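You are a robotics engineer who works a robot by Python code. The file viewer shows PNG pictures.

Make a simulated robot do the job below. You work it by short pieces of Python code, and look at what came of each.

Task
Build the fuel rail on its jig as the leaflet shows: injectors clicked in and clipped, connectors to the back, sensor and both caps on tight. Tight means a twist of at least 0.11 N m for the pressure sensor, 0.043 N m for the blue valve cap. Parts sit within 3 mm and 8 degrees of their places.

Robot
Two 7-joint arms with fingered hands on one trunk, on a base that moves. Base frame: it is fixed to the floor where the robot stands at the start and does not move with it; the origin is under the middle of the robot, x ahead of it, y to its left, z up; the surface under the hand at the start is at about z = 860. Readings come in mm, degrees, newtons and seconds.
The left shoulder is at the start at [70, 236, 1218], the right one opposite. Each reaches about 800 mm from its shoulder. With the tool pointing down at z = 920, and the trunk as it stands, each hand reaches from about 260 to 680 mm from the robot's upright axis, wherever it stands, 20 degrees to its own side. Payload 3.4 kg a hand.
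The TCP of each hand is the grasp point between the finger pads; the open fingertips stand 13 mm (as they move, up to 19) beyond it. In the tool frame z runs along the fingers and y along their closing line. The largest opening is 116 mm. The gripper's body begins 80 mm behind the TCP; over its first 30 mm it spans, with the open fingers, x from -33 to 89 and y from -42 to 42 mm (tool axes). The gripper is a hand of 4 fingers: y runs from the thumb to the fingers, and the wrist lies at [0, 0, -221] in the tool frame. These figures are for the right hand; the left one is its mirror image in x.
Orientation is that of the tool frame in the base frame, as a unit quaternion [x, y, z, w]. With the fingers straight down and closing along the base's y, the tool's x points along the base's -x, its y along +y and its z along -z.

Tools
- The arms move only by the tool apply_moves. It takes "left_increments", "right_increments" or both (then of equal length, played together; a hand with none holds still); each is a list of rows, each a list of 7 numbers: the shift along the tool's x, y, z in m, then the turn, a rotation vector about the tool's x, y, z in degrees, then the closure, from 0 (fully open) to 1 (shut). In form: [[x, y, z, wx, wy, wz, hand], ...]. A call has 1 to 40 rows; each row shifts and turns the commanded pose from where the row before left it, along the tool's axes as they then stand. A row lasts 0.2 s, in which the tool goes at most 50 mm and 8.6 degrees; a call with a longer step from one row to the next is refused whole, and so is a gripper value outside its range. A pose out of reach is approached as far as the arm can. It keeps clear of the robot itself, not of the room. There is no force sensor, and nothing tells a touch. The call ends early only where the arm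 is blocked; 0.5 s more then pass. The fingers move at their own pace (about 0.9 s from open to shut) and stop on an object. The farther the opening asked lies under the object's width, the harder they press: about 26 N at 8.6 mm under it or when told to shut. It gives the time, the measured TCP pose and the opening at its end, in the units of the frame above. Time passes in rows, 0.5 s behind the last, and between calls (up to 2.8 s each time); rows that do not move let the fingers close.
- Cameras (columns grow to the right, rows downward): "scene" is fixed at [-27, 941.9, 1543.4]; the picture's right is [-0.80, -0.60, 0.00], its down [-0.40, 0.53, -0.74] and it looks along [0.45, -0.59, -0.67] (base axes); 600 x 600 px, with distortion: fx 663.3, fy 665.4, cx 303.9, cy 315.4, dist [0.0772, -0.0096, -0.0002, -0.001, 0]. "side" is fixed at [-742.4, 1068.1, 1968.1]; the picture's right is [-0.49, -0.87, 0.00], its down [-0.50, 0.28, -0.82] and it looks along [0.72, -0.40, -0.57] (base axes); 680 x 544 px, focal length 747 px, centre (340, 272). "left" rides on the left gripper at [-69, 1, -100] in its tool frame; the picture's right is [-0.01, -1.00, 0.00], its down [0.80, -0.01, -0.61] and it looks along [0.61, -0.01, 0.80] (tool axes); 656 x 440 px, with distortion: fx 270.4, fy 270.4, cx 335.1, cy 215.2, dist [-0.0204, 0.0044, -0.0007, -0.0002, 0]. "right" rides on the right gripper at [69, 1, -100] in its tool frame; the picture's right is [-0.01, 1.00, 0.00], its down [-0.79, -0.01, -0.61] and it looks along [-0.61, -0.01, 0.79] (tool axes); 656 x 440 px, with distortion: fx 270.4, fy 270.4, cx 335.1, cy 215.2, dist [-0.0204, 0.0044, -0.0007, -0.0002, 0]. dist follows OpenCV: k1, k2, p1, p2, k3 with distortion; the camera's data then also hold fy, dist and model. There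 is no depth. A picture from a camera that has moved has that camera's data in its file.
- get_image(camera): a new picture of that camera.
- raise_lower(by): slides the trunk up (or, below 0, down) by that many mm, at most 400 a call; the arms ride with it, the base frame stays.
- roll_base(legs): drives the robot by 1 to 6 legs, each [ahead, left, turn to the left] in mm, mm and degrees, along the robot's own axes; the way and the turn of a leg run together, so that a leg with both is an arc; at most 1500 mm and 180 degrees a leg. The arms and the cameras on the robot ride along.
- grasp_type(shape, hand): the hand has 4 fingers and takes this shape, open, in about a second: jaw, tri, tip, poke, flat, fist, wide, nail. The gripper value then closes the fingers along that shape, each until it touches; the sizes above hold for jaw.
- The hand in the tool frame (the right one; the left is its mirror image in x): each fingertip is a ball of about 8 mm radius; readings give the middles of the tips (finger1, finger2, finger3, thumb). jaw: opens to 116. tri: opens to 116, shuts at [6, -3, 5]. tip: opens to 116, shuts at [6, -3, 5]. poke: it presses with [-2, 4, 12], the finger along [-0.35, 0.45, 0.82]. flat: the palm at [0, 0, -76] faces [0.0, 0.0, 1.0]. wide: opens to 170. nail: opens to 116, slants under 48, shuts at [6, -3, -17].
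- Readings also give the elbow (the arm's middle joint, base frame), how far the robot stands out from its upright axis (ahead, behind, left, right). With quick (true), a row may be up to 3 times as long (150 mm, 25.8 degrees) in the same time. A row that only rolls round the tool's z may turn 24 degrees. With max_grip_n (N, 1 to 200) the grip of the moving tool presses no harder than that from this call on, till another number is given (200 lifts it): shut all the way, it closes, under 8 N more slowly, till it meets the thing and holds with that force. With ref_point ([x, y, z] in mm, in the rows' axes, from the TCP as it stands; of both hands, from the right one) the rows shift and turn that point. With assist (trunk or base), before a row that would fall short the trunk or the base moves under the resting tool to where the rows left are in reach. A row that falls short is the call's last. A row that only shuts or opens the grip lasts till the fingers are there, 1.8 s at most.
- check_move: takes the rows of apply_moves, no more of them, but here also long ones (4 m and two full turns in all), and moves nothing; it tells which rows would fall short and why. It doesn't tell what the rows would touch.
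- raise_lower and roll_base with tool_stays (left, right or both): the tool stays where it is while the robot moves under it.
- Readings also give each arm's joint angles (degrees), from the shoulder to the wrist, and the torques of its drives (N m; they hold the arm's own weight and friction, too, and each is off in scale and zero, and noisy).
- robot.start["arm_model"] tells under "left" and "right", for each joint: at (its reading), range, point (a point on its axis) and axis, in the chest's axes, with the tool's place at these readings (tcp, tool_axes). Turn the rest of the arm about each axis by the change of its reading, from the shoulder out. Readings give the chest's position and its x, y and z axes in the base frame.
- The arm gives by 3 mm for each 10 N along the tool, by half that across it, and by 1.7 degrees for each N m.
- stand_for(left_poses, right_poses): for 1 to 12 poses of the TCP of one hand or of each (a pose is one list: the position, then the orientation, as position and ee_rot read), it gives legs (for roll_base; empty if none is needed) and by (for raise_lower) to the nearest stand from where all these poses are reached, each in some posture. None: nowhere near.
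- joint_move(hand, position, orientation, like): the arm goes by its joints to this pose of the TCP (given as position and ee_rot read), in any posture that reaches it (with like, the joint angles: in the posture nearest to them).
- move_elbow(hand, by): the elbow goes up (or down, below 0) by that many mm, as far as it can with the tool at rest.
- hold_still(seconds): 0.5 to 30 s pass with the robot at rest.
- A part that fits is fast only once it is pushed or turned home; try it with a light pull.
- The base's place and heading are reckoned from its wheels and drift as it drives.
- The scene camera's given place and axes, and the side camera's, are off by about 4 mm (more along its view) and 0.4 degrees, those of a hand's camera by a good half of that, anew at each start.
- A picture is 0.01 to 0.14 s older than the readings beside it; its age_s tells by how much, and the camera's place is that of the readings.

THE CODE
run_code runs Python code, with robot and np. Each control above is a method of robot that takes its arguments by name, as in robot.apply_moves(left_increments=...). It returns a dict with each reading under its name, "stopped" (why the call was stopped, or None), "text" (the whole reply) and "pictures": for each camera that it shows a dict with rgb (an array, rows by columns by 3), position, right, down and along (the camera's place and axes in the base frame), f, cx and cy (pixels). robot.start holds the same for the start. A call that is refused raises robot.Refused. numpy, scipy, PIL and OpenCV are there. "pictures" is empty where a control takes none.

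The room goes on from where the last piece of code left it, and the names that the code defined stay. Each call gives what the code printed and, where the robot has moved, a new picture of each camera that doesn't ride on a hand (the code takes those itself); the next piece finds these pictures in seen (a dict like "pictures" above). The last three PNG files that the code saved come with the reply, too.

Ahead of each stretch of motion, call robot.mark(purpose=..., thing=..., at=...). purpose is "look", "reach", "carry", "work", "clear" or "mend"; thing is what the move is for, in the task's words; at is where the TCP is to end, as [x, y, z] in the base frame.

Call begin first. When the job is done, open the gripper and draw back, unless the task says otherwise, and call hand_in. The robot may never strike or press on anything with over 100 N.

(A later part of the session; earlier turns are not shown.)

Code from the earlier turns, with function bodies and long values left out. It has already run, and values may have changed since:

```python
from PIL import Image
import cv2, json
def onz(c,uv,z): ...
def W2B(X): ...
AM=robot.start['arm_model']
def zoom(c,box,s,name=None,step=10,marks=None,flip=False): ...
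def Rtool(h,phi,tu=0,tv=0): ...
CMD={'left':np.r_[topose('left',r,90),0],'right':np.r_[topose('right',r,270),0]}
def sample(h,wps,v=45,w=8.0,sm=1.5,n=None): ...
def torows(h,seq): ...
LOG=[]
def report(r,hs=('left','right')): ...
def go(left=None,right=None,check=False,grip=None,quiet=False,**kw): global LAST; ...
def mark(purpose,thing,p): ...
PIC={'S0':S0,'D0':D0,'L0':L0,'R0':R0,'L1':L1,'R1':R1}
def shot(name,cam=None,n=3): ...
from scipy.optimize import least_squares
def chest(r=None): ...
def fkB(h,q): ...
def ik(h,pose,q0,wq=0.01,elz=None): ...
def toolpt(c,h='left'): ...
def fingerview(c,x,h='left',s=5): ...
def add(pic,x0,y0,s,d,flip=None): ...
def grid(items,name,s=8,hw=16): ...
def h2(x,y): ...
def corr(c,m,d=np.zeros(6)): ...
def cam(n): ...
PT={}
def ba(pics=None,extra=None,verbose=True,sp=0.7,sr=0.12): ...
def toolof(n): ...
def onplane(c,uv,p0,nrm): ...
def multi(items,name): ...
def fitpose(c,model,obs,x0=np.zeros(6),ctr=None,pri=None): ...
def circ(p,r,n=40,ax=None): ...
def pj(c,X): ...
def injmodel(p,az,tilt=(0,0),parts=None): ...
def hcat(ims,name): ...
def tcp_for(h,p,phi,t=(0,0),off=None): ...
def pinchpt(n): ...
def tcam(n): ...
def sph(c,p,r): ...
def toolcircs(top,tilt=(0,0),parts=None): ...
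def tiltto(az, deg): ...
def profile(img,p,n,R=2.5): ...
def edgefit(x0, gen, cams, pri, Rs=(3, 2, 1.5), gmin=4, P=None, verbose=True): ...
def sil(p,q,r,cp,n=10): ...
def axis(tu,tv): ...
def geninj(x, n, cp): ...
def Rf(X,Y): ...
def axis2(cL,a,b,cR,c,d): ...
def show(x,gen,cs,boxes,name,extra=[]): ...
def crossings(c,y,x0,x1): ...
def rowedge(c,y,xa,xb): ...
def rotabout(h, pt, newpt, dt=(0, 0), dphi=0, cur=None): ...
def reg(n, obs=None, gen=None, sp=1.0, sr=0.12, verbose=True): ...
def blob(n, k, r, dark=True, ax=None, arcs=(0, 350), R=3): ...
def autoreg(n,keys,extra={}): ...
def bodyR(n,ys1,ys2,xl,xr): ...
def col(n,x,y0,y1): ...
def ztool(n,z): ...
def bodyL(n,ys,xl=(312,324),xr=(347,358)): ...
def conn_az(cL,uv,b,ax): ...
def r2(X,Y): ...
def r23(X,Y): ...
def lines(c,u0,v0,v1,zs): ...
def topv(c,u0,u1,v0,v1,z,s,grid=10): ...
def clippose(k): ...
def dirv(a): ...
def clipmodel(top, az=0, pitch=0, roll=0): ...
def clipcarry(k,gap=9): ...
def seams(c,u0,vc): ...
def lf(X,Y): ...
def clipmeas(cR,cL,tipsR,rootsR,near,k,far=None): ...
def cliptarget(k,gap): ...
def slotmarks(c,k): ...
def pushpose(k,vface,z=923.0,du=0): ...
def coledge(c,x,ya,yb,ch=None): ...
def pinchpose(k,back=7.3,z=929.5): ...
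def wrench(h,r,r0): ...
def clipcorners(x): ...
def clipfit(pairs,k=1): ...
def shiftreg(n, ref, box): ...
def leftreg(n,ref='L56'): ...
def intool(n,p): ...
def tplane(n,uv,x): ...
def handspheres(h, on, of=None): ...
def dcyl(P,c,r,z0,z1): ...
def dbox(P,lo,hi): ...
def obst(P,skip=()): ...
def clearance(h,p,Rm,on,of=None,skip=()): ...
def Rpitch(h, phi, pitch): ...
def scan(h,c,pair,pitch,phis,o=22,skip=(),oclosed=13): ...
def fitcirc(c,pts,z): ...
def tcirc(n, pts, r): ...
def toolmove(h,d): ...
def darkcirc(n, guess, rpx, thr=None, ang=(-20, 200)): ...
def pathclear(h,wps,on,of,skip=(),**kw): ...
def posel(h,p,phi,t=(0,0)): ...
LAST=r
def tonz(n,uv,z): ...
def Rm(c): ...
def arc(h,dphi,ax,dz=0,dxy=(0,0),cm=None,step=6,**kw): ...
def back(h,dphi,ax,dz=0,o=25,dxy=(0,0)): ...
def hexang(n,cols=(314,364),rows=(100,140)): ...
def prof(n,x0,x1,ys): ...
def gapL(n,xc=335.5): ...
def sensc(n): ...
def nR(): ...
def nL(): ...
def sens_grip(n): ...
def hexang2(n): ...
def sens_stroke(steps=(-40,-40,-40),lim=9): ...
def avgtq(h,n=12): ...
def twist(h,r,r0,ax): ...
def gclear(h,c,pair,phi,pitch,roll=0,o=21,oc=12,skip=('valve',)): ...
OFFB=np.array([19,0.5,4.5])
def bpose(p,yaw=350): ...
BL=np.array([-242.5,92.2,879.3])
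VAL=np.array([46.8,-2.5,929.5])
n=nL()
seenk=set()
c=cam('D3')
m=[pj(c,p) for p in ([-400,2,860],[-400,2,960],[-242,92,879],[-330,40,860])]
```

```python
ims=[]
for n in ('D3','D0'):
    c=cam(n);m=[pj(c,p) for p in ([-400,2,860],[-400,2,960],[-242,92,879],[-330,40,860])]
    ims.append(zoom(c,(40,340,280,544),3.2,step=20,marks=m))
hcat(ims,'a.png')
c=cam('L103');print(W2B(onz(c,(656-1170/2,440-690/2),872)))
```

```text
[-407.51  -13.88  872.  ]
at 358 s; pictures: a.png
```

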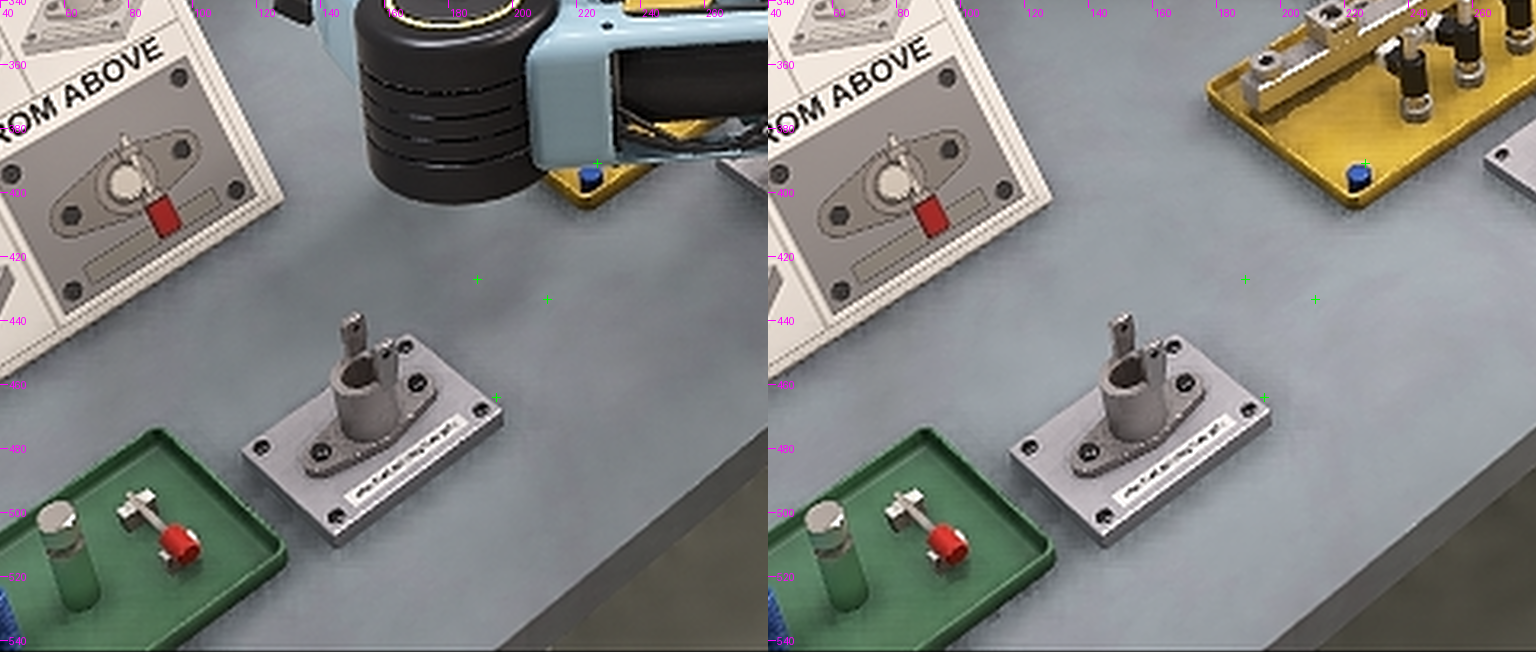

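```python
def bposeP(p,yaw,pitch): return dict(p=tcp_for('left',p,yaw,t=tiltto(yaw,pitch),off=OFFB),phi=yaw,t=tiltto(yaw,pitch))
def clr(h,w,on,of,skip=('valve',)): return clearance(h,np.asarray(w['p']),Rtool(h,w['phi'],*w['t']),on,of,skip)
for pitch in (35,40,45,50,55,60,65):
    print(pitch,[ (y,round(min(clr('left',bposeP([46.8,-2.5,932.5],y,pitch),20,20)[0],99),1),round(clr('left',bposeP([46.8,-2.5,932.5],y,pitch),10,14)[0],1)) for y in range(-35,20,5)])
def trayclr(h,w,on,of):
    P,Rr=handspheres(h,on,of);W=P@Rtool(h,w['phi'],*w['t']).T+w['p']
    d=dict(front=dbox(W,(-262,77,860),(300,80.7,874)),left=dbox(W,(-262,77,860),(-258,260,874)),floor=W[:,2]-863)
    return {k:round((v-Rr).min(),1) for k,v in d.items()}
for yaw in (10,20,30,45):
    for cp in ([-242.5,110],[-234,108],[-232,110],[-228,106]):
        print(yaw,cp,trayclr('left',bposeP([*cp,874.5],yaw,55),22,22))
```

```text
35 [(-35, np.float64(-6.7), np.float64(-5.3)), (-30, np.float64(-7.2), np.float64(-4.0)), (-25, np.float64(-6.7), np.float64(-4.9)), (-20, np.float64(-6.2), np.float64(-5.0)), (-15, np.float64(-5.6), np.float64(-4.3)), (-10, np.float64(-4.7), np.float64(-3.9)), (-5, np.float64(-3.6), np.float64(-3.1)), (0, np.float64(-2.2), np.float64(-2.2)), (5, np.float64(-0.5), np.float64(-1.0)), (10, np.float64(0.1), np.float64(-2.4)), (15, np.float64(-2.7), np.float64(-4.2))]
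40 [(-35, np.float64(-5.2), np.float64(-5.8)), (-30, np.float64(-5.5), np.float64(-3.1)), (-25, np.float64(-4.8), np.float64(-3.2)), (-20, np.float64(-4.1), np.float64(-3.0)), (-15, np.float64(-3.4), np.float64(-2.2)), (-10, np.float64(-2.5), np.float64(-1.7)), (-5, np.float64(-1.4), np.float64(-1.0)), (0, np.float64(-0.0), np.float64(-0.0)), (5, np.float64(1.6), np.float64(1.2)), (10, np.float64(1.0), np.float64(-0.5)), (15, np.float64(-2.4), np.float64(-2.5))]
45 [(-35, np.float64(-3.5), np.float64(-3.5)), (-30, np.float64(-3.5), np.float64(-1.9)), (-25, np.float64(-2.6), np.float64(-1.2)), (-20, np.float64(-1.0), np.float64(-0.9)), (-15, np.float64(-0.4), np.float64(0.0)), (-10, np.float64(0.4), np.float64(1.2)), (-5, np.float64(1.5), np.float64(1.9)), (0, np.float64(2.8), np.float64(2.8)), (5, np.float64(2.5), np.float64(1.6)), (10, np.float64(-1.4), np.float64(-2.1)), (15, np.float64(-5.2), np.float64(-5.4))]
50 [(-35, np.float64(-1.6), np.float64(-3.0)), (-30, np.float64(-0.8), np.float64(0.1)), (-25, np.float64(0.2), np.float64(1.3)), (-20, np.float64(1.6), np.float64(1.8)), (-15, np.float64(2.8), np.float64(2.7)), (-10, np.float64(3.6), np.float64(4.1)), (-5, np.float64(4.7), np.float64(5.1)), (0, np.float64(4.8), np.float64(3.5)), (5, np.float64(0.8), np.float64(-0.5)), (10, np.float64(-3.3), np.float64(-4.2)), (15, np.float64(-7.4), np.float64(-7.6))]
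55 [(-35, np.float64(-2.9), np.float64(-4.2)), (-30, np.float64(-0.0), np.float64(-1.1)), (-25, np.float64(2.3), np.float64(1.5)), (-20, np.float64(4.0), np.float64(4.4)), (-15, np.float64(5.6), np.float64(5.6)), (-10, np.float64(6.9), np.float64(7.0)), (-5, np.float64(6.0), np.float64(5.3)), (0, np.float64(3.1), np.float64(2.2)), (5, np.float64(-0.6), np.float64(-1.9)), (10, np.float64(-4.7), np.float64(-5.9)), (15, np.float64(-8.6), np.float64(-9.4))]
60 [(-35, np.float64(-3.6), np.float64(-5.2)), (-30, np.float64(-0.6), np.float64(-1.3)), (-25, np.float64(1.1), np.float64(0.9)), (-20, np.float64(1.8), np.float64(2.2)), (-15, np.float64(3.4), np.float64(3.4)), (-10, np.float64(5.7), np.float64(5.1)), (-5, np.float64(3.5), np.float64(3.0)), (0, np.float64(0.4), np.float64(-0.4)), (5, np.float64(-3.0), np.float64(-3.6)), (10, np.float64(-5.6), np.float64(-7.2)), (15, np.float64(-9.0), np.float64(-10.9))]
65 [(-35, np.float64(-4.2), np.float64(-5.9)), (-30, np.float64(-1.3), np.float64(-1.9)), (-25, np.float64(-1.0), np.float64(-0.7)), (-20, np.float64(-0.4), np.float64(0.0)), (-15, np.float64(1.2), np.float64(0.9)), (-10, np.float64(3.7), np.float64(2.7)), (-5, np.float64(1.1), np.float64(0.5)), (0, np.float64(-2.3), np.float64(-2.8)), (5, np.float64(-5.7), np.float64(-6.6)), (10, np.float64(-7.1), np.float64(-7.9)), (15, np.float64(-10.3), np.float64(-11.3))]
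10 [-242.5, 110] {'front': np.float64(-1.9), 'left': np.float64(-1.5), 'floor': np.float64(3.2)}
10 [-234, 108] {'front': np.float64(-2.9), 'left': np.float64(2.5), 'floor': np.float64(3.2)}
10 [-232, 110] {'front': np.float64(-1.9), 'left': np.float64(3.7), 'floor': np.float64(3.2)}
10 [-228, 106] {'front': np.float64(-4.2), 'left': np.float64(5.5), 'floor': np.float64(3.2)}
20 [-242.5, 110] {'front': np.float64(-1.9), 'left': np.float64(-3.2), 'floor': np.float64(3.2)}
20 [-234, 108] {'front': np.float64(-2.9), 'left': np.float64(0.6), 'floor': np.float64(3.2)}
20 [-232, 110] {'front': np.float64(-1.9), 'left': np.float64(1.6), 'floor': np.float64(3.2)}
20 [-228, 106] {'front': np.float64(-4.0), 'left': np.float64(3.6), 'floor': np.float64(3.2)}
30 [-242.5, 110] {'front': np.float64(-1.5), 'left': np.float64(-4.7), 'floor': np.float64(3.2)}
30 [-234, 108] {'front': np.float64(-2.6), 'left': np.float64(-0.9), 'floor': np.float64(3.2)}
30 [-232, 110] {'front': np.float64(-1.5), 'left': np.float64(0.1), 'floor': np.float64(3.2)}
30 [-228, 106] {'front': np.float64(-3.4), 'left': np.float64(1.9), 'floor': np.float64(3.2)}
45 [-242.5, 110] {'front': np.float64(-0.4), 'left': np.float64(-6.3), 'floor': np.float64(3.2)}
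45 [-234, 108] {'front': np.float64(-1.4), 'left': np.float64(-2.6), 'floor': np.float64(3.2)}
45 [-232, 110] {'front': np.float64(-0.4), 'left': np.float64(-1.6), 'floor': np.float64(3.2)}
45 [-228, 106] {'front': np.float64(-2.3), 'left': np.float64(0.2), 'floor': np.float64(3.2)}
at 358 s; pictures: none, as the robot has not moved
```

```python
def crankclr(h,phi,o,fx,fy,t=(0,0),ztip=941.0,r=11):
    R_=Rtool(h,phi,*t);off=np.array([fx*19,fy*(o/2+8),5]);P,Rr=handspheres(h,o,o)
    a=np.radians(np.arange(0,360,45));best=(99,'')
    W0=(P-off)@R_.T+np.array([46.8,-2.5,ztip])
    W=np.concatenate([W0+[r*np.cos(x),r*np.sin(x),0] for x in a]);RR=np.tile(Rr,len(a))
    D_=obst(W,('valve',));k=min(D_,key=lambda k:(D_[k]-RR).min());return round((D_[k]-RR).min(),1),k
for o in (60,80,100,116):
    for fx,nm in ((-1,'near'),(1,'far')):
        for fy in (1,-1):
            print(o,nm,fy,[(p,crankclr('left',p,o,fx,fy)[0].item()) for p in range(0,360,20) if crankclr('left',p,o,fx,fy)[0]>2])
for yaw in (35,45,50):
    for cp in ([-226,114],[-223,115],[-221,118]):
        print(yaw,cp,trayclr('left',bposeP([*cp,874.5],yaw,55),22,22))
```

```text
60 near 1 [(80, 3.3), (280, 3.4)]
60 near -1 [(100, 3.4), (260, 3.3)]
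60 far 1 [(80, 3.3), (280, 3.4)]
60 far -1 [(100, 3.4), (260, 3.3)]
80 near 1 [(60, 4.1), (260, 3.8)]
80 near -1 [(80, 3.8), (100, 7.3), (120, 4.2)]
80 far 1 [(260, 3.8), (280, 7.3), (300, 4.2)]
80 far -1 [(80, 3.8), (240, 4.1)]
100 near 1 [(60, 4.1), (80, 3.7), (100, 3.7), (120, 4.2)]
100 near -1 [(120, 4.2), (260, 3.7), (280, 3.7)]
100 far 1 [(80, 3.7), (100, 3.7), (300, 4.2)]
100 far -1 [(240, 4.1), (260, 3.7), (280, 3.7), (300, 4.2)]
116 near 1 [(60, 4.1), (80, 7.4), (100, 7.3), (120, 4.2)]
116 near -1 [(120, 4.2), (260, 7.4), (280, 3.7)]
116 far 1 [(80, 7.4), (100, 3.7), (300, 4.2)]
116 far -1 [(240, 4.1), (260, 7.4), (280, 7.3), (300, 4.2)]
35 [-226, 114] {'front': np.float64(0.6), 'left': np.float64(2.1), 'floor': np.float64(3.2)}
35 [-223, 115] {'front': np.float64(1.1), 'left': np.float64(3.7), 'floor': np.float64(3.2)}
35 [-221, 118] {'front': np.float64(2.5), 'left': np.float64(4.3), 'floor': np.float64(3.2)}
45 [-226, 114] {'front': np.float64(1.4), 'left': np.float64(1.1), 'floor': np.float64(3.2)}
45 [-223, 115] {'front': np.float64(1.8), 'left': np.float64(2.5), 'floor': np.float64(3.2)}
45 [-221, 118] {'front': np.float64(3.3), 'left': np.float64(3.6), 'floor': np.float64(3.2)}
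50 [-226, 114] {'front': np.float64(1.9), 'left': np.float64(0.7), 'floor': np.float64(3.2)}
50 [-223, 115] {'front': np.float64(2.3), 'left': np.float64(2.1), 'floor': np.float64(3.2)}
50 [-221, 118] {'front': np.float64(3.8), 'left': np.float64(3.1), 'floor': np.float64(3.2)}
at 358 s; pictures: none, as the robot has not moved
```

```python
def az(a): return np.array([np.cos(np.radians(a)),np.sin(np.radians(a)),0.])
YP=50
pre=BL-az(YP)*19;pre[2]=898
wl=[dict(**bposeP(pre,YP,55),o=1)]
OBS=dict(p=np.array([46.8,-2.5,936])+az(55)*112,phi=415,t=tiltto(235,15))
wr=[dict(d=[0,12,42]),dict(p=[-110,60,1008],o=50),dict(p=[60,95,1000],phi=411,o=100),dict(**OBS,o=116)]
print(pathclear('right',wr[:1],30,30),pathclear('right',wr,60,60),clr('right',OBS,116,116,()))
rr=go(left=wl,right=wr,check=True)
q=np.array(LAST['left_joint angles'])
for w in [bposeP(pre,YP,55),bposeP([-221,118,875],YP,55),bposeP([-100,80,1000],25,55),bposeP([46.8,-2.5,960],0,55),bposeP([46.8,-2.5,932],-25,55)]:
    q,e=ik('left',np.r_[w['p'],w['phi'],w['t']],q);print(q.round(),round(e,2),fkB('left',q)[2][3].round())
```

```text
(np.float64(13.358735466239), 'sensor', 0) (np.float64(14.97953362914976), 'inj1', 1) (np.float64(23.239829887613002), 'inlet')
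15 rows; every row is in reach
left fingertips at the last pose, as now bent (base frame): [[387.0, 784.0, 927.0], [366.0, 791.0, 896.0], [318.0, 668.0, 896.0], [338.0, 660.0, 926.0]]
right fingertips at the last pose, as now bent (base frame): [[481.0, 361.0, 925.0], [446.0, 372.0, 935.0], [458.0, 415.0, 934.0], [493.0, 406.0, 925.0]]
[  83.   91. -121.  126. -128.    6.  -75.] 0.0 [-519. -267. 1202.]
[  59.   78.  -96.  118. -153.    9.  -49.] 0.01 [-507. -214. 1172.]
[  70.   72.  -83.  129.  -91.   30. -105.] 0.01 [-497. -180. 1182.]
[  67.   45.  -89.  123.  -95.   33. -111.] 0.0 [-418.  -88. 1136.]
[  59.   34.  -79.  103.  -68.   56. -155.] 0.0 [-378.  -76. 1099.]
at 358 s; pictures: scene, side
```

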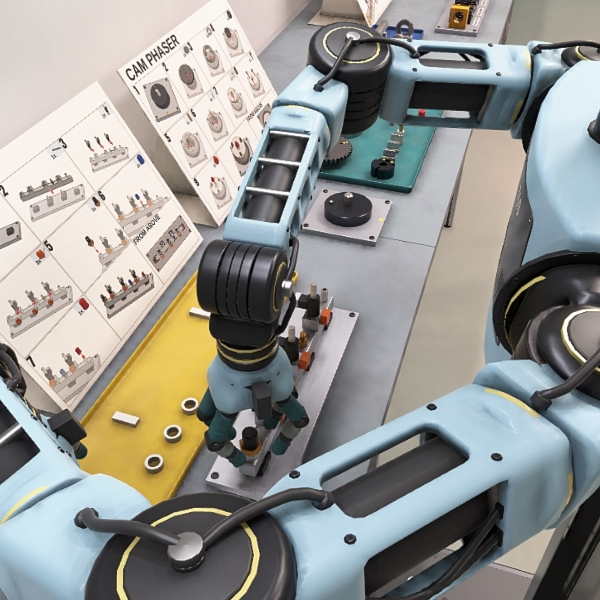

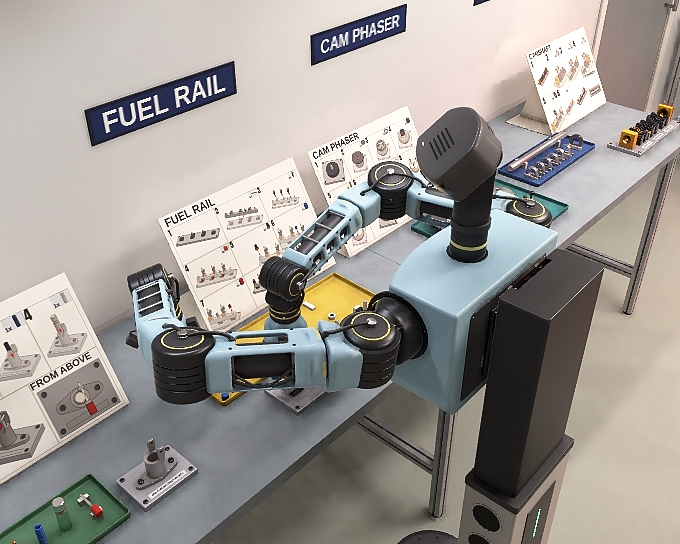

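```python
q0=np.array(LAST['left_joint angles'])
for yaw,pit in ((50,35),(50,40),(40,55),(30,55),(20,55),(15,55),(10,55),(0,55)):
    q=q0.copy();w=bposeP([-235,100,878],yaw,pit);tg=np.r_[w['p'],w['phi'],w['t']]
    for f in np.linspace(0.1,1,10):
        q,e=ik('left',CMD['left'][:6]*(1-f)+tg*f,q)
    print(yaw,pit,q.round(),round(e,2),fkB('left',q)[2][3].round())
for yaw in (15,20,25):
    for cp in ([-226,116],[-223,118],[-221,120]):
        print(yaw,cp,trayclr('left',bposeP([*cp,875],yaw,55),22,22))
```

```text
50 35 [  85.   74. -112.  121. -116.   33.  -73.] 0.0 [-502. -188. 1198.]
50 40 [  82.   77. -113.  122. -121.   27.  -72.] 0.0 [-506. -201. 1196.]
40 55 [  61.   81.  -97.  115.  -55.   10. -152.] 0.01 [-512. -229. 1183.]
30 55 [  60.   79.  -93.  109.  -40.   23. -172.] 0.0 [-509. -219. 1178.]
20 55 [  34.   74.  -61.  102.  -49.   40. -172.] 0.01 [-502. -220. 1144.]
15 55 [  25.   69.  -48.   98.  -54.   49. -172.] 0.02 [-494. -219. 1122.]
10 55 [  20.   63.  -36.   94.  -61.   60. -172.] 0.02 [-481. -218. 1094.]
0 55 [  14.   35.   -5.   87.  -90.   93. -172.] 1.21 [-401. -205. 1006.]
15 [-226, 116] {'front': np.float64(1.8), 'left': np.float64(5.7), 'floor': np.float64(3.7)}
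15 [-223, 118] {'front': np.float64(3.0), 'left': np.float64(7.2), 'floor': np.float64(3.7)}
15 [-221, 120] {'front': np.float64(4.0), 'left': np.float64(8.1), 'floor': np.float64(3.7)}
20 [-226, 116] {'front': np.float64(1.7), 'left': np.float64(4.8), 'floor': np.float64(3.7)}
20 [-223, 118] {'front': np.float64(2.8), 'left': np.float64(6.2), 'floor': np.float64(3.7)}
20 [-221, 120] {'front': np.float64(3.8), 'left': np.float64(7.1), 'floor': np.float64(3.7)}
25 [-226, 116] {'front': np.float64(1.7), 'left': np.float64(4.1), 'floor': np.float64(3.7)}
25 [-223, 118] {'front': np.float64(2.7), 'left': np.float64(5.3), 'floor': np.float64(3.7)}
25 [-221, 120] {'front': np.float64(3.8), 'left': np.float64(6.2), 'floor': np.float64(3.7)}
at 358 s; pictures: none, as the robot has not moved
```

```python
YP=52
pre=BL-az(YP)*19;pre[2]=896
wl=[dict(**bposeP(pre,YP,46),o=1)]
mark('reach','blue valve cap',wl[0]['p'])
r=go(left=wl,right=wr)
n=nL();m=nR();print(n,m,r['left_fingertips'])
c=cam(n)
zoom(c,(215,120,455,340),4,'a.png',marks=[pj(c,circ(BL,7)),pj(c,np.array([[-258,150,874],[-258,80.7,874],[-190,80.7,874]]))],flip=True)
Image.fromarray(PIC[m]['rgb']).resize((1312,880),Image.LANCZOS).save('b.png')
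```

```text
left meas [-247.3    83.45  910.9    51.7    35.73  -28.42] m-cmd [ 0.37 -1.32 -1.89 -0.3  -0.51 -0.1 ] open 0.0 
   q [78.6, 88.2, -110.6, 128.3, -124.5, 20.6, -73.4] tq [5.11, 0.32, 4.6, 1.92, -0.01, -0.63, -0.17]
right meas [112.99  89.25 933.4  414.84 -12.28   8.57] m-cmd [ 1.95  0.   -2.6  -0.16  0.01 -0.03] open 115.9 
   q [91.0, 39.3, -103.2, 95.6, -75.2, 77.3, -1.6] tq [16.96, -0.38, 5.24, -0.6, 0.14, 0.03, 0.08]
t 361.5 stopped None chest [13.3, 360.0, 1218.5]
L104 R139 [[-19.2, 6.2, 5.2], [18.7, 7.8, 5.0], [18.5, -8.3, 4.8], [-17.4, -8.4, 4.3]]
at 362 s; pictures: scene, side, a.png, b.png
```

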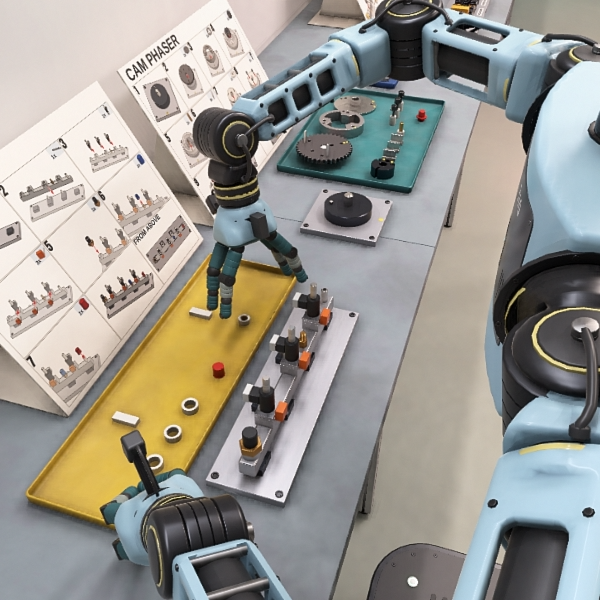

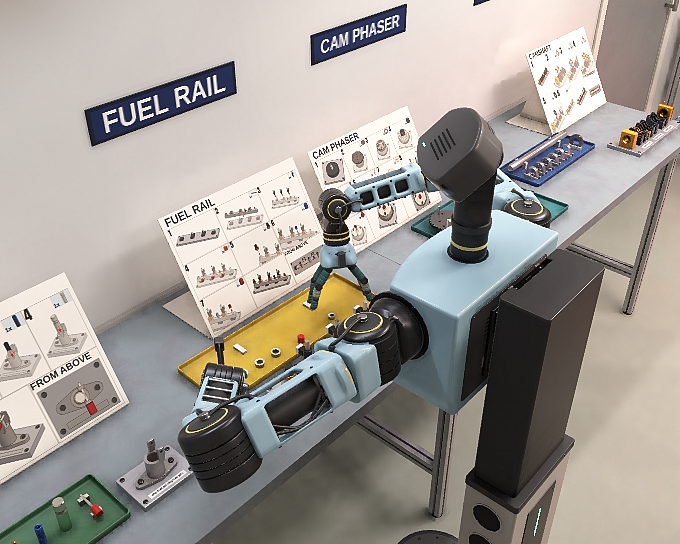

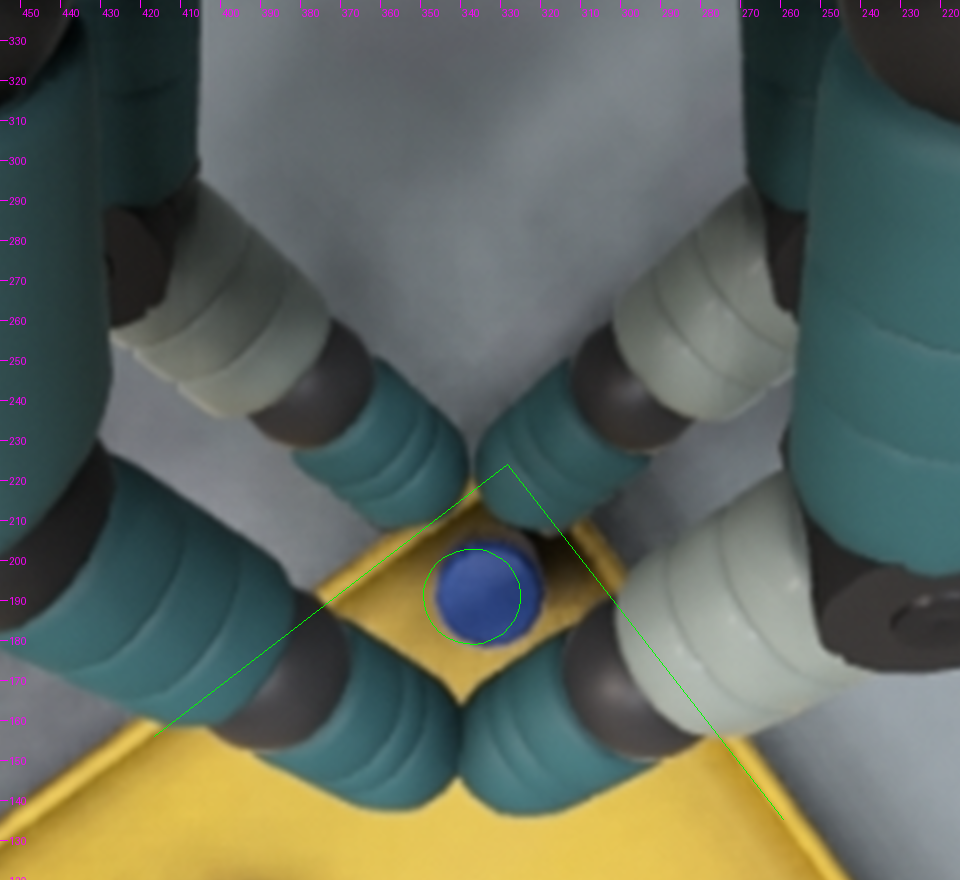

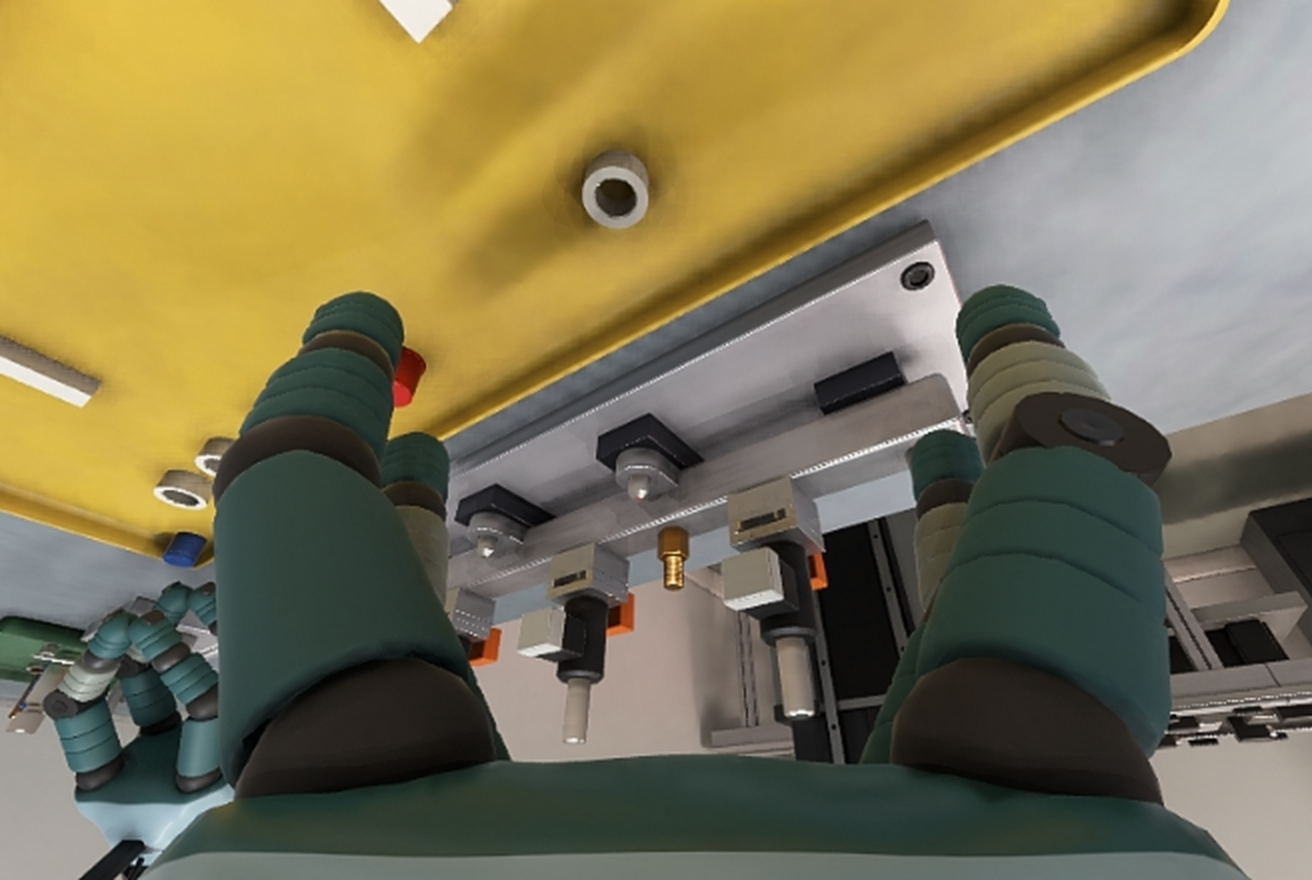

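```python
def bluemask(n,box,red=False):
    a=PIC[n]['rgb'].astype(np.float32);x0,y0,x1,y1=box
    s=(a[...,0]-np.maximum(a[...,1],a[...,2]))/(a.sum(-1)+30) if red else (a[...,2]-np.maximum(a[...,0],a[...,1]))/(a.sum(-1)+30)
    s=s[y0:y1,x0:x1];S=cv2.resize(s,None,fx=8,fy=8,interpolation=cv2.INTER_CUBIC)
    return S
def blob(n,box,thr=0.07,red=False):
    S=bluemask(n,box,red);cs,_=cv2.findContours((S>thr).astype(np.uint8),cv2.RETR_EXTERNAL,cv2.CHAIN_APPROX_NONE)
    c_=max(cs,key=cv2.contourArea)[:,0,:];return (c_+.5)/8+np.array(box[:2])
def capmodel(top,r=8,h=16,ch=1,ax=None):
    A=np.eye(3) if ax is None else ax;top=np.asarray(top,float)
    return [circ(top,r-ch,ax=A),circ(top-A[:,2]*ch,r,ax=A),circ(top-A[:,2]*h,r,ax=A)]
def hull(c,top,**kw):
    P=np.concatenate([pj(c,x) for x in capmodel(top,**kw)]).astype(np.float32);H=cv2.convexHull(P)[:,0,:];return np.r_[H,H[:1]]
def fitcap(n,pts,top0,z=None,**kw):
    c=cam(n)
    def f(x):
        H=hull(c,[x[0],x[1],top0[2] if z is None else z],**kw);return [cv2.pointPolygonTest(H[:-1].reshape(-1,1,2),(float(p[0]),float(p[1])),True)-x[2] for p in pts]
    s=least_squares(f,[top0[0],top0[1],0],diff_step=None,x_scale=1,jac=lambda x:np.array([(np.array(f(x+e*.1))-np.array(f(x-e*.1)))/.2 for e in np.eye(3)]).T,loss='soft_l1',f_scale=.4)
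    return s.x,np.abs(s.fun).mean()
pts=blob('L104',(310,170,355,215))[::8];x,e=fitcap('L104',pts,BL);print(x,e)
c=cam('L104');ms=PIC['L104']['meas'];Rl=Rtool('left',*ms[3:6])
tips=[ms[:3]+Rl@np.array([19,s*8.5,5]) for s in (1,-1)];print(tips)
def ball(c,p,r=8):
    d=W2B(c['position'])-p;d/=np.linalg.norm(d);a=np.cross(d,[1,0,0.2]);a/=np.linalg.norm(a);return pj(c,circ(p,r,ax=np.array([a,np.cross(d,a),d]).T))
i1=zoom(c,(300,165,375,245),8,marks=[hull(c,[x[0],x[1],BL[2]])]+[ball(c,t) for t in tips],flip=True)
c2=cam('R139');i2=zoom(c2,(60,255,130,335),8,marks=[hull(c2,[x[0],x[1],BL[2]])]+[ball(c2,t) for t in tips],flip=True)
hcat([i1,i2],'a.png')
zoom(c2,(290,230,390,310),10,'b.png',marks=[pj(c2,circ(VAL,4)),pj(c2,circ(VAL-[0,0,12],7)),pj(c2,PT['pinR'])],flip=True)
```

```text
[-244.08   93.76    1.47] 0.6844663204956711
[array([-259.95,   81.09,  893.8 ]), array([-246.62,   70.54,  893.84])]
at 362 s; pictures: a.png, b.png
```

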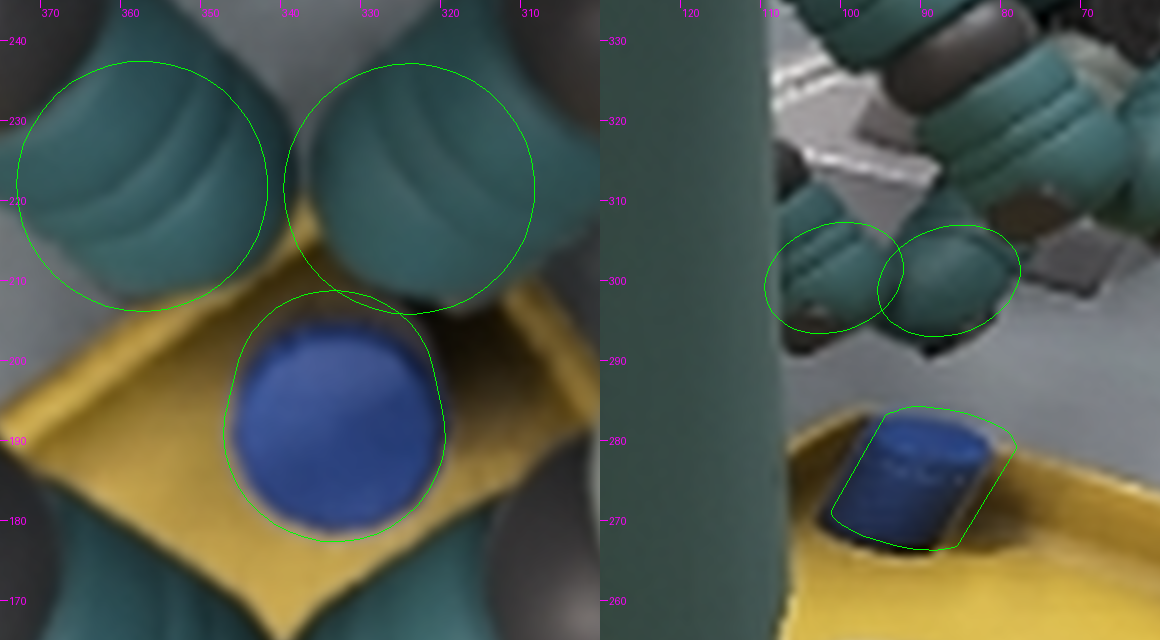

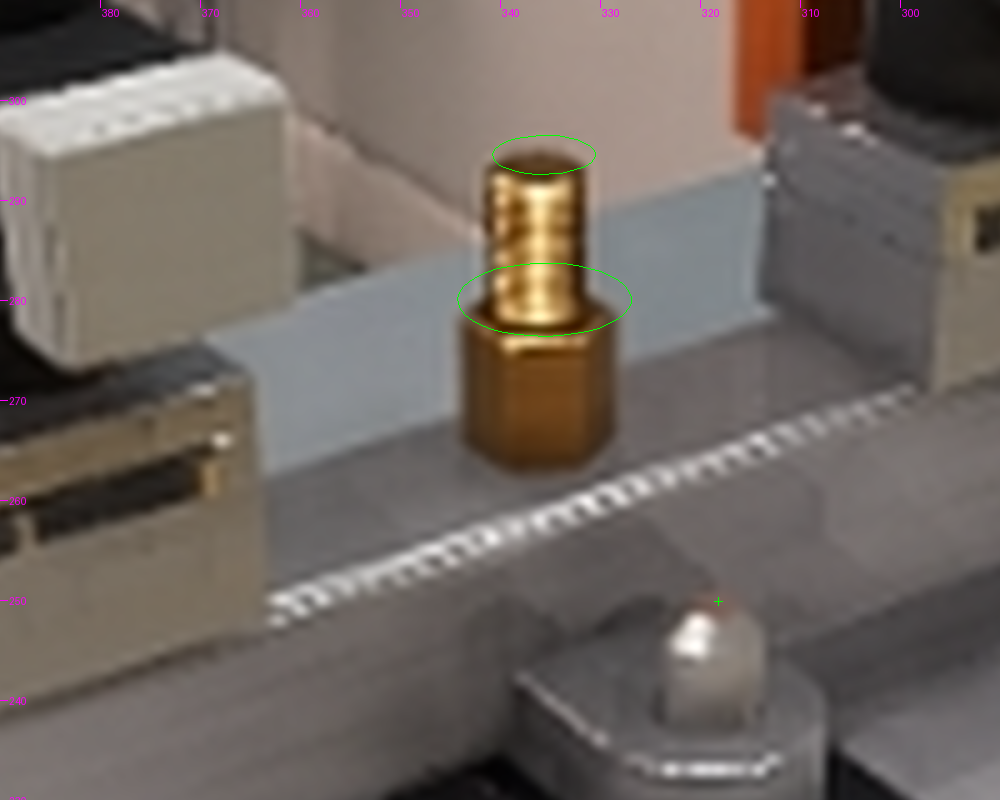

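```python
d1=az(142)*2.3+[0,0,-10.4]
wl=[dict(d=d1+az(50)*1.5,v=7),dict(d=az(49)*10,v=5),dict(d=az(49)*28+[0,0,-1.5],v=7)]
mark('work','blue valve cap',CMD['left'][:3]+d1+az(49)*39.5)
r=go(left=wl,sm=1.0)
n=nL();m=nR();print(n,m,r['left_fingertips'])
c=cam(n);ms=PIC[n]['meas'];Rl=Rtool('left',*ms[3:6]);tips=[ms[:3]+Rl@np.array([19,s*8.5,5]) for s in (1,-1)];print(tips)
i1=zoom(c,(280,150,395,260),6,flip=True)
i2=zoom(cam(m),(50,230,165,340),6,flip=True)
hcat([i1,i2],'a.png')
```

```text
left meas [-223.9   113.09  899.4    51.83   35.77  -28.39] m-cmd [-0.31 -2.92 -1.49 -0.17 -0.48 -0.07] open 0.0 
   q [81.5, 78.2, -113.5, 122.7, -132.2, 21.0, -61.5] tq [5.69, -0.6, 4.55, 1.61, -0.2, -0.56, -0.1]
t 364.0 stopped None chest [13.0, 358.8, 1216.6]
L105 R140 [[-18.7, 4.0, 4.2], [19.2, 5.9, 4.5], [18.9, -4.6, 3.9], [-18.3, -5.1, 2.7]]
[array([-236.54,  110.7 ,  882.29]), array([-223.19,  100.17,  882.34])]
at 364 s; pictures: scene, side, a.png
```

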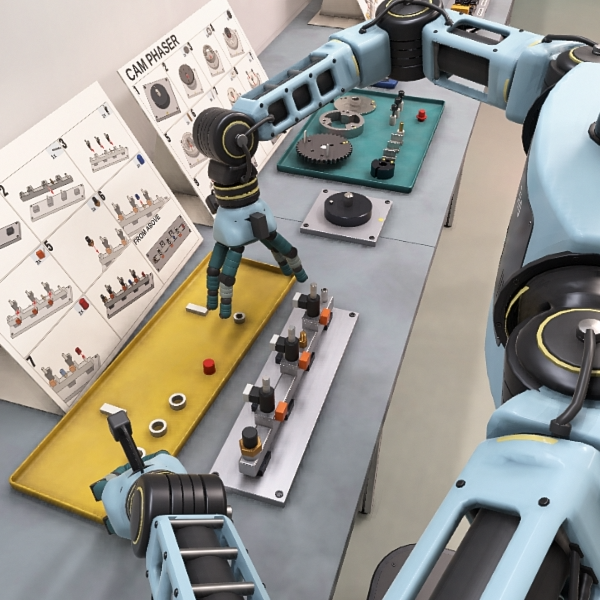

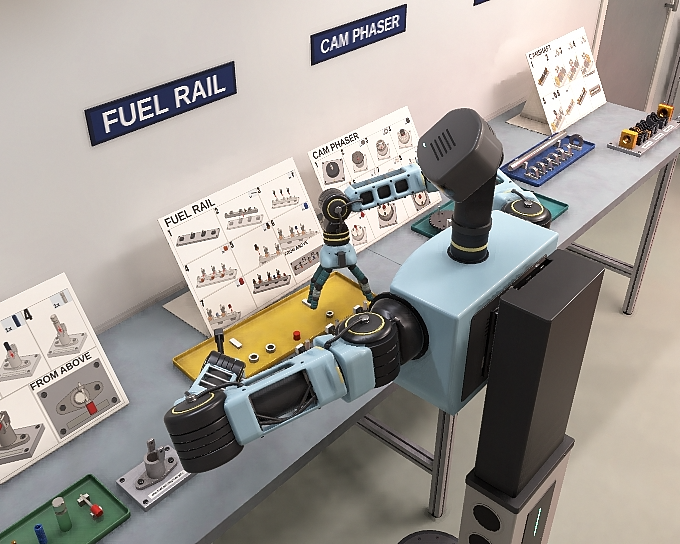

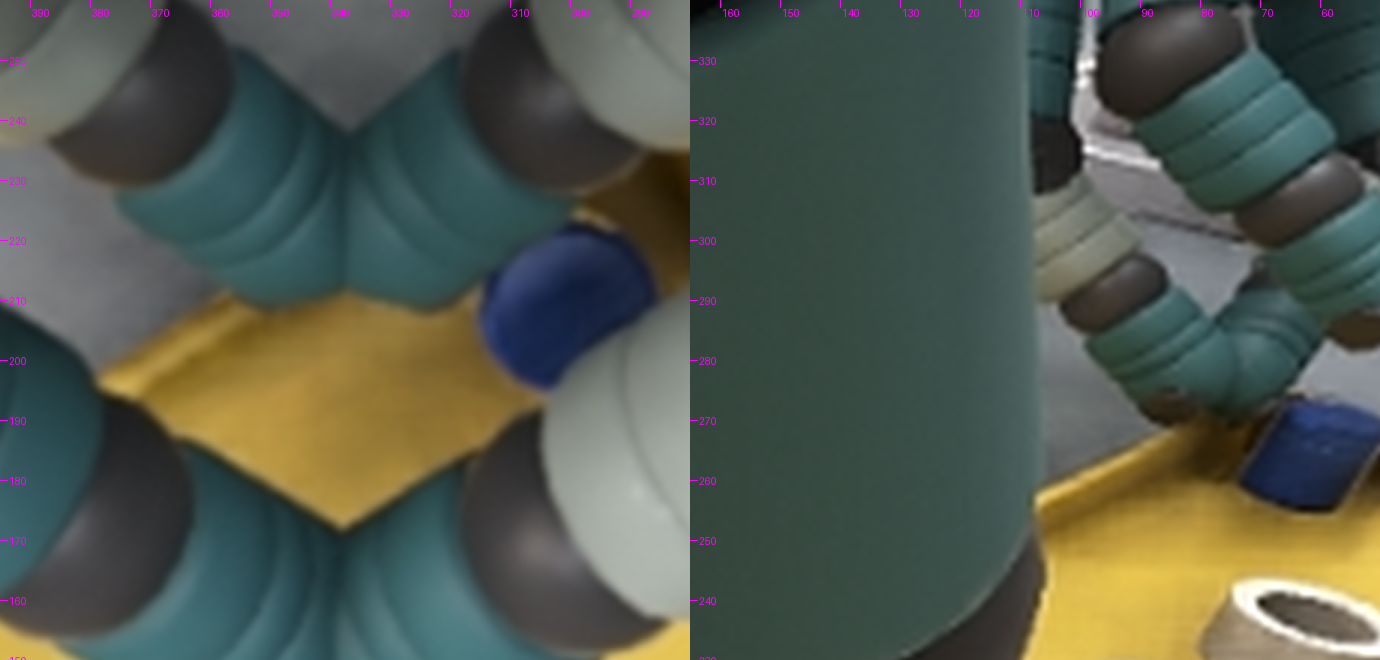

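```python
shot('S5');shot('D4')
a=zoom(cam('S5'),(0,220,330,560),2.4,step=20);b=zoom(cam('S0'),(0,220,330,560),2.4,step=20);hcat([a,b],'a.png')
Image.fromarray(PIC['L105']['rgb'][::-1,::-1]).resize((1312,880),Image.LANCZOS).save('b.png')
Image.fromarray(PIC['R140']['rgb'][::-1,::-1]).resize((1312,880),Image.LANCZOS).save('c.png')
for nm,box in (('leaflet',(20,150,120,300)),('leaflet2',(10,300,80,380)),('jig',(230,460,300,500))):
    print(nm,shiftreg('S5','S4',box))
```

```text
leaflet (array([-0.01,  0.02], dtype=float32), 0.985244971536392)
leaflet2 (array([-0.14,  0.08], dtype=float32), 0.8677910731328179)
jig (array([-0.77, -4.62], dtype=float32), 0.5926311391153681)
at 364 s; pictures: a.png, b.png, c.png
```

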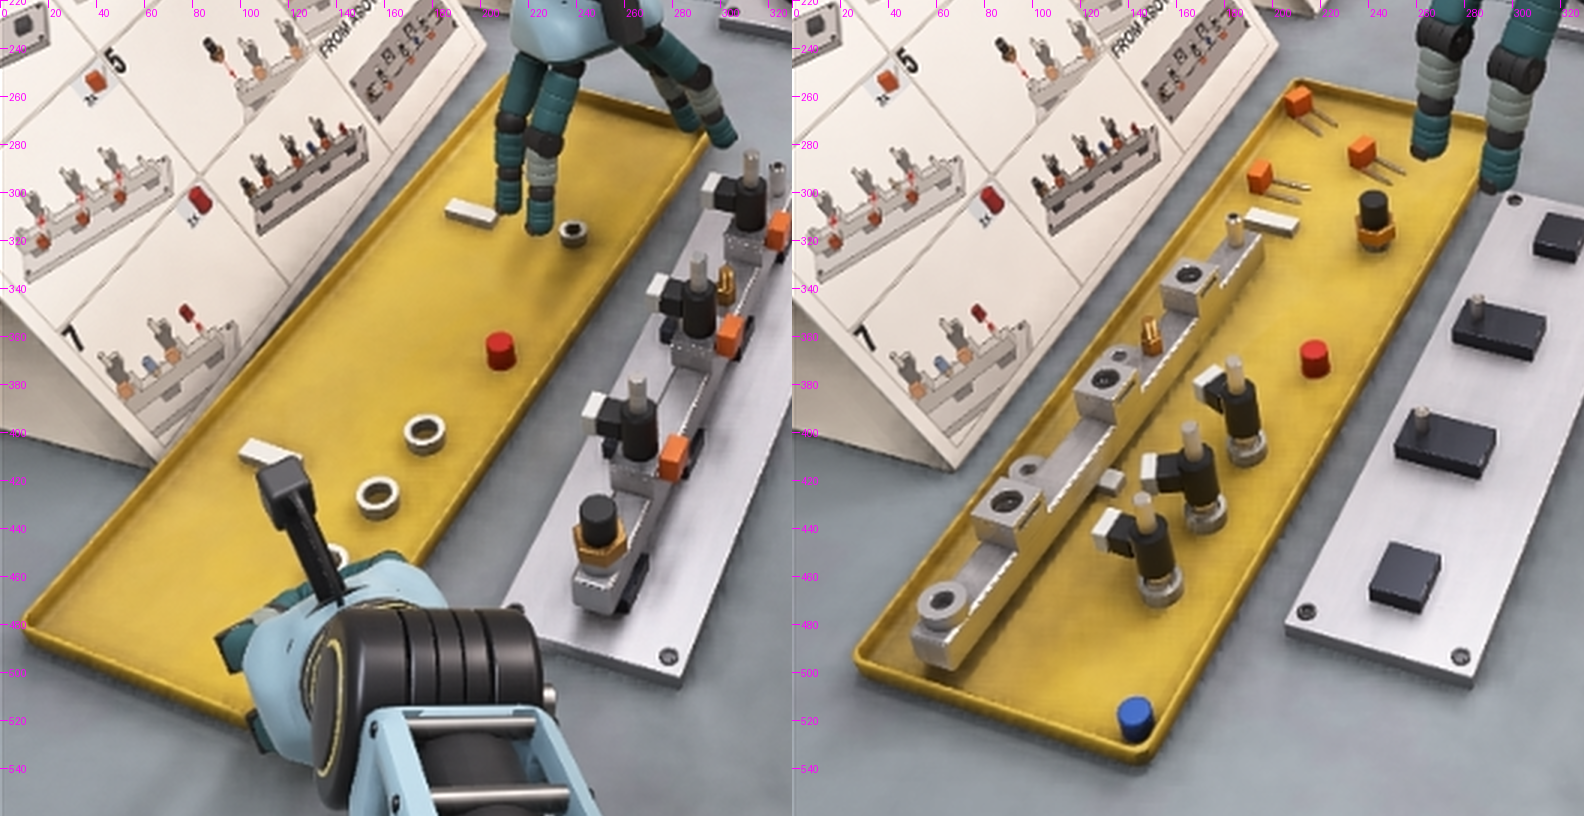

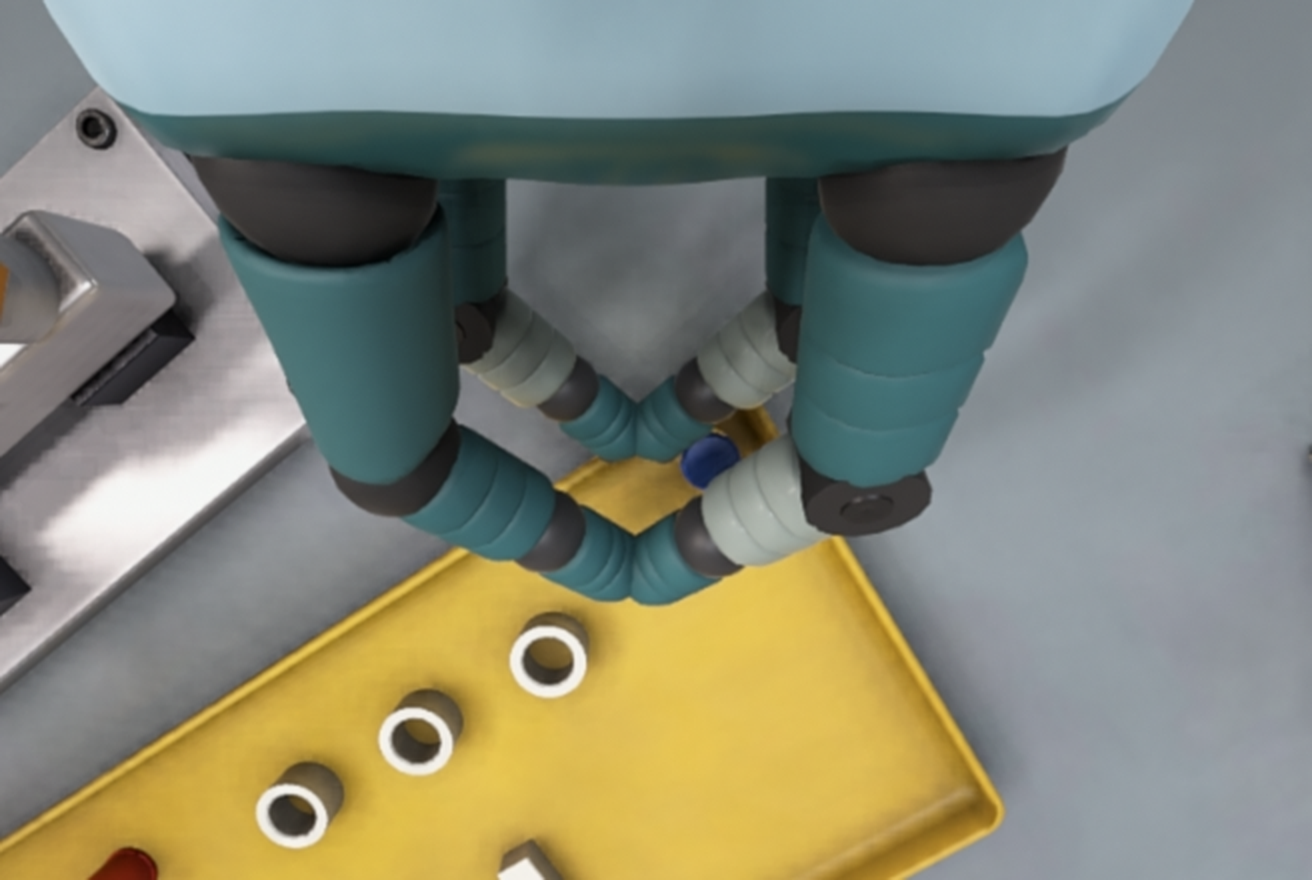

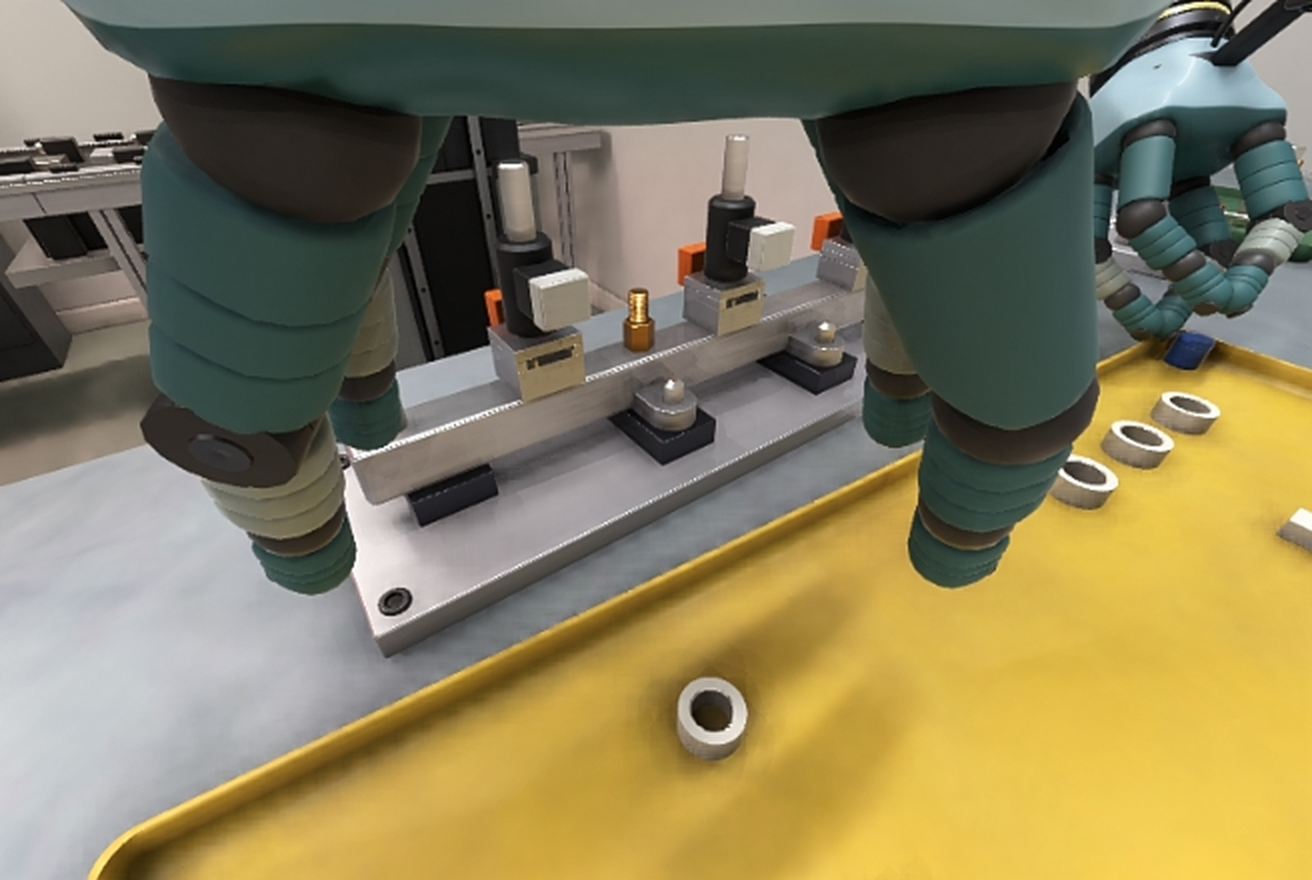

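```python
c=cam('L105');c4=cam('L104')
zoom(c,(220,130,440,260),6,'a.png',flip=True)
Image.fromarray(PIC['L104']['rgb'][::-1,::-1]).resize((1312,880),Image.LANCZOS).save('b.png')
def fl(x,y): return (656-x/2,440-y/2)
for nm,p,z in (('ring1',fl(548,662),873),('ring2',fl(418,740),873),('ring3',fl(292,815),873),('BLcorner',fl(1000,815),874)):
    print(nm,W2B(onz(c,p,z)))
print(PT['inj1'],PT['inj2'],PT['inj3'])
print(wrench('left',LOG[-1][1],LOG[-2][1]))
c2=cam('R140');hcat([zoom(cam('R139'),(60,275,120,325),12,flip=True),zoom(c2,(45,248,105,298),12,flip=True)],'c.png')
```

```text
ring1 [-166.51  143.81  873.  ]
ring2 [-119.35  139.7   873.  ]
ring3 [-70.59 135.33 873.  ]
BLcorner [-243.74  265.2   874.  ]
[-169.61  118.58  937.78] [-121.7   117.4   937.48] [-73.63 115.93 936.96]
(array([ 1.48,  3.4 , -2.41]), array([-0.  ,  0.06,  0.1 ]))
at 364 s; pictures: a.png, b.png, c.png
```

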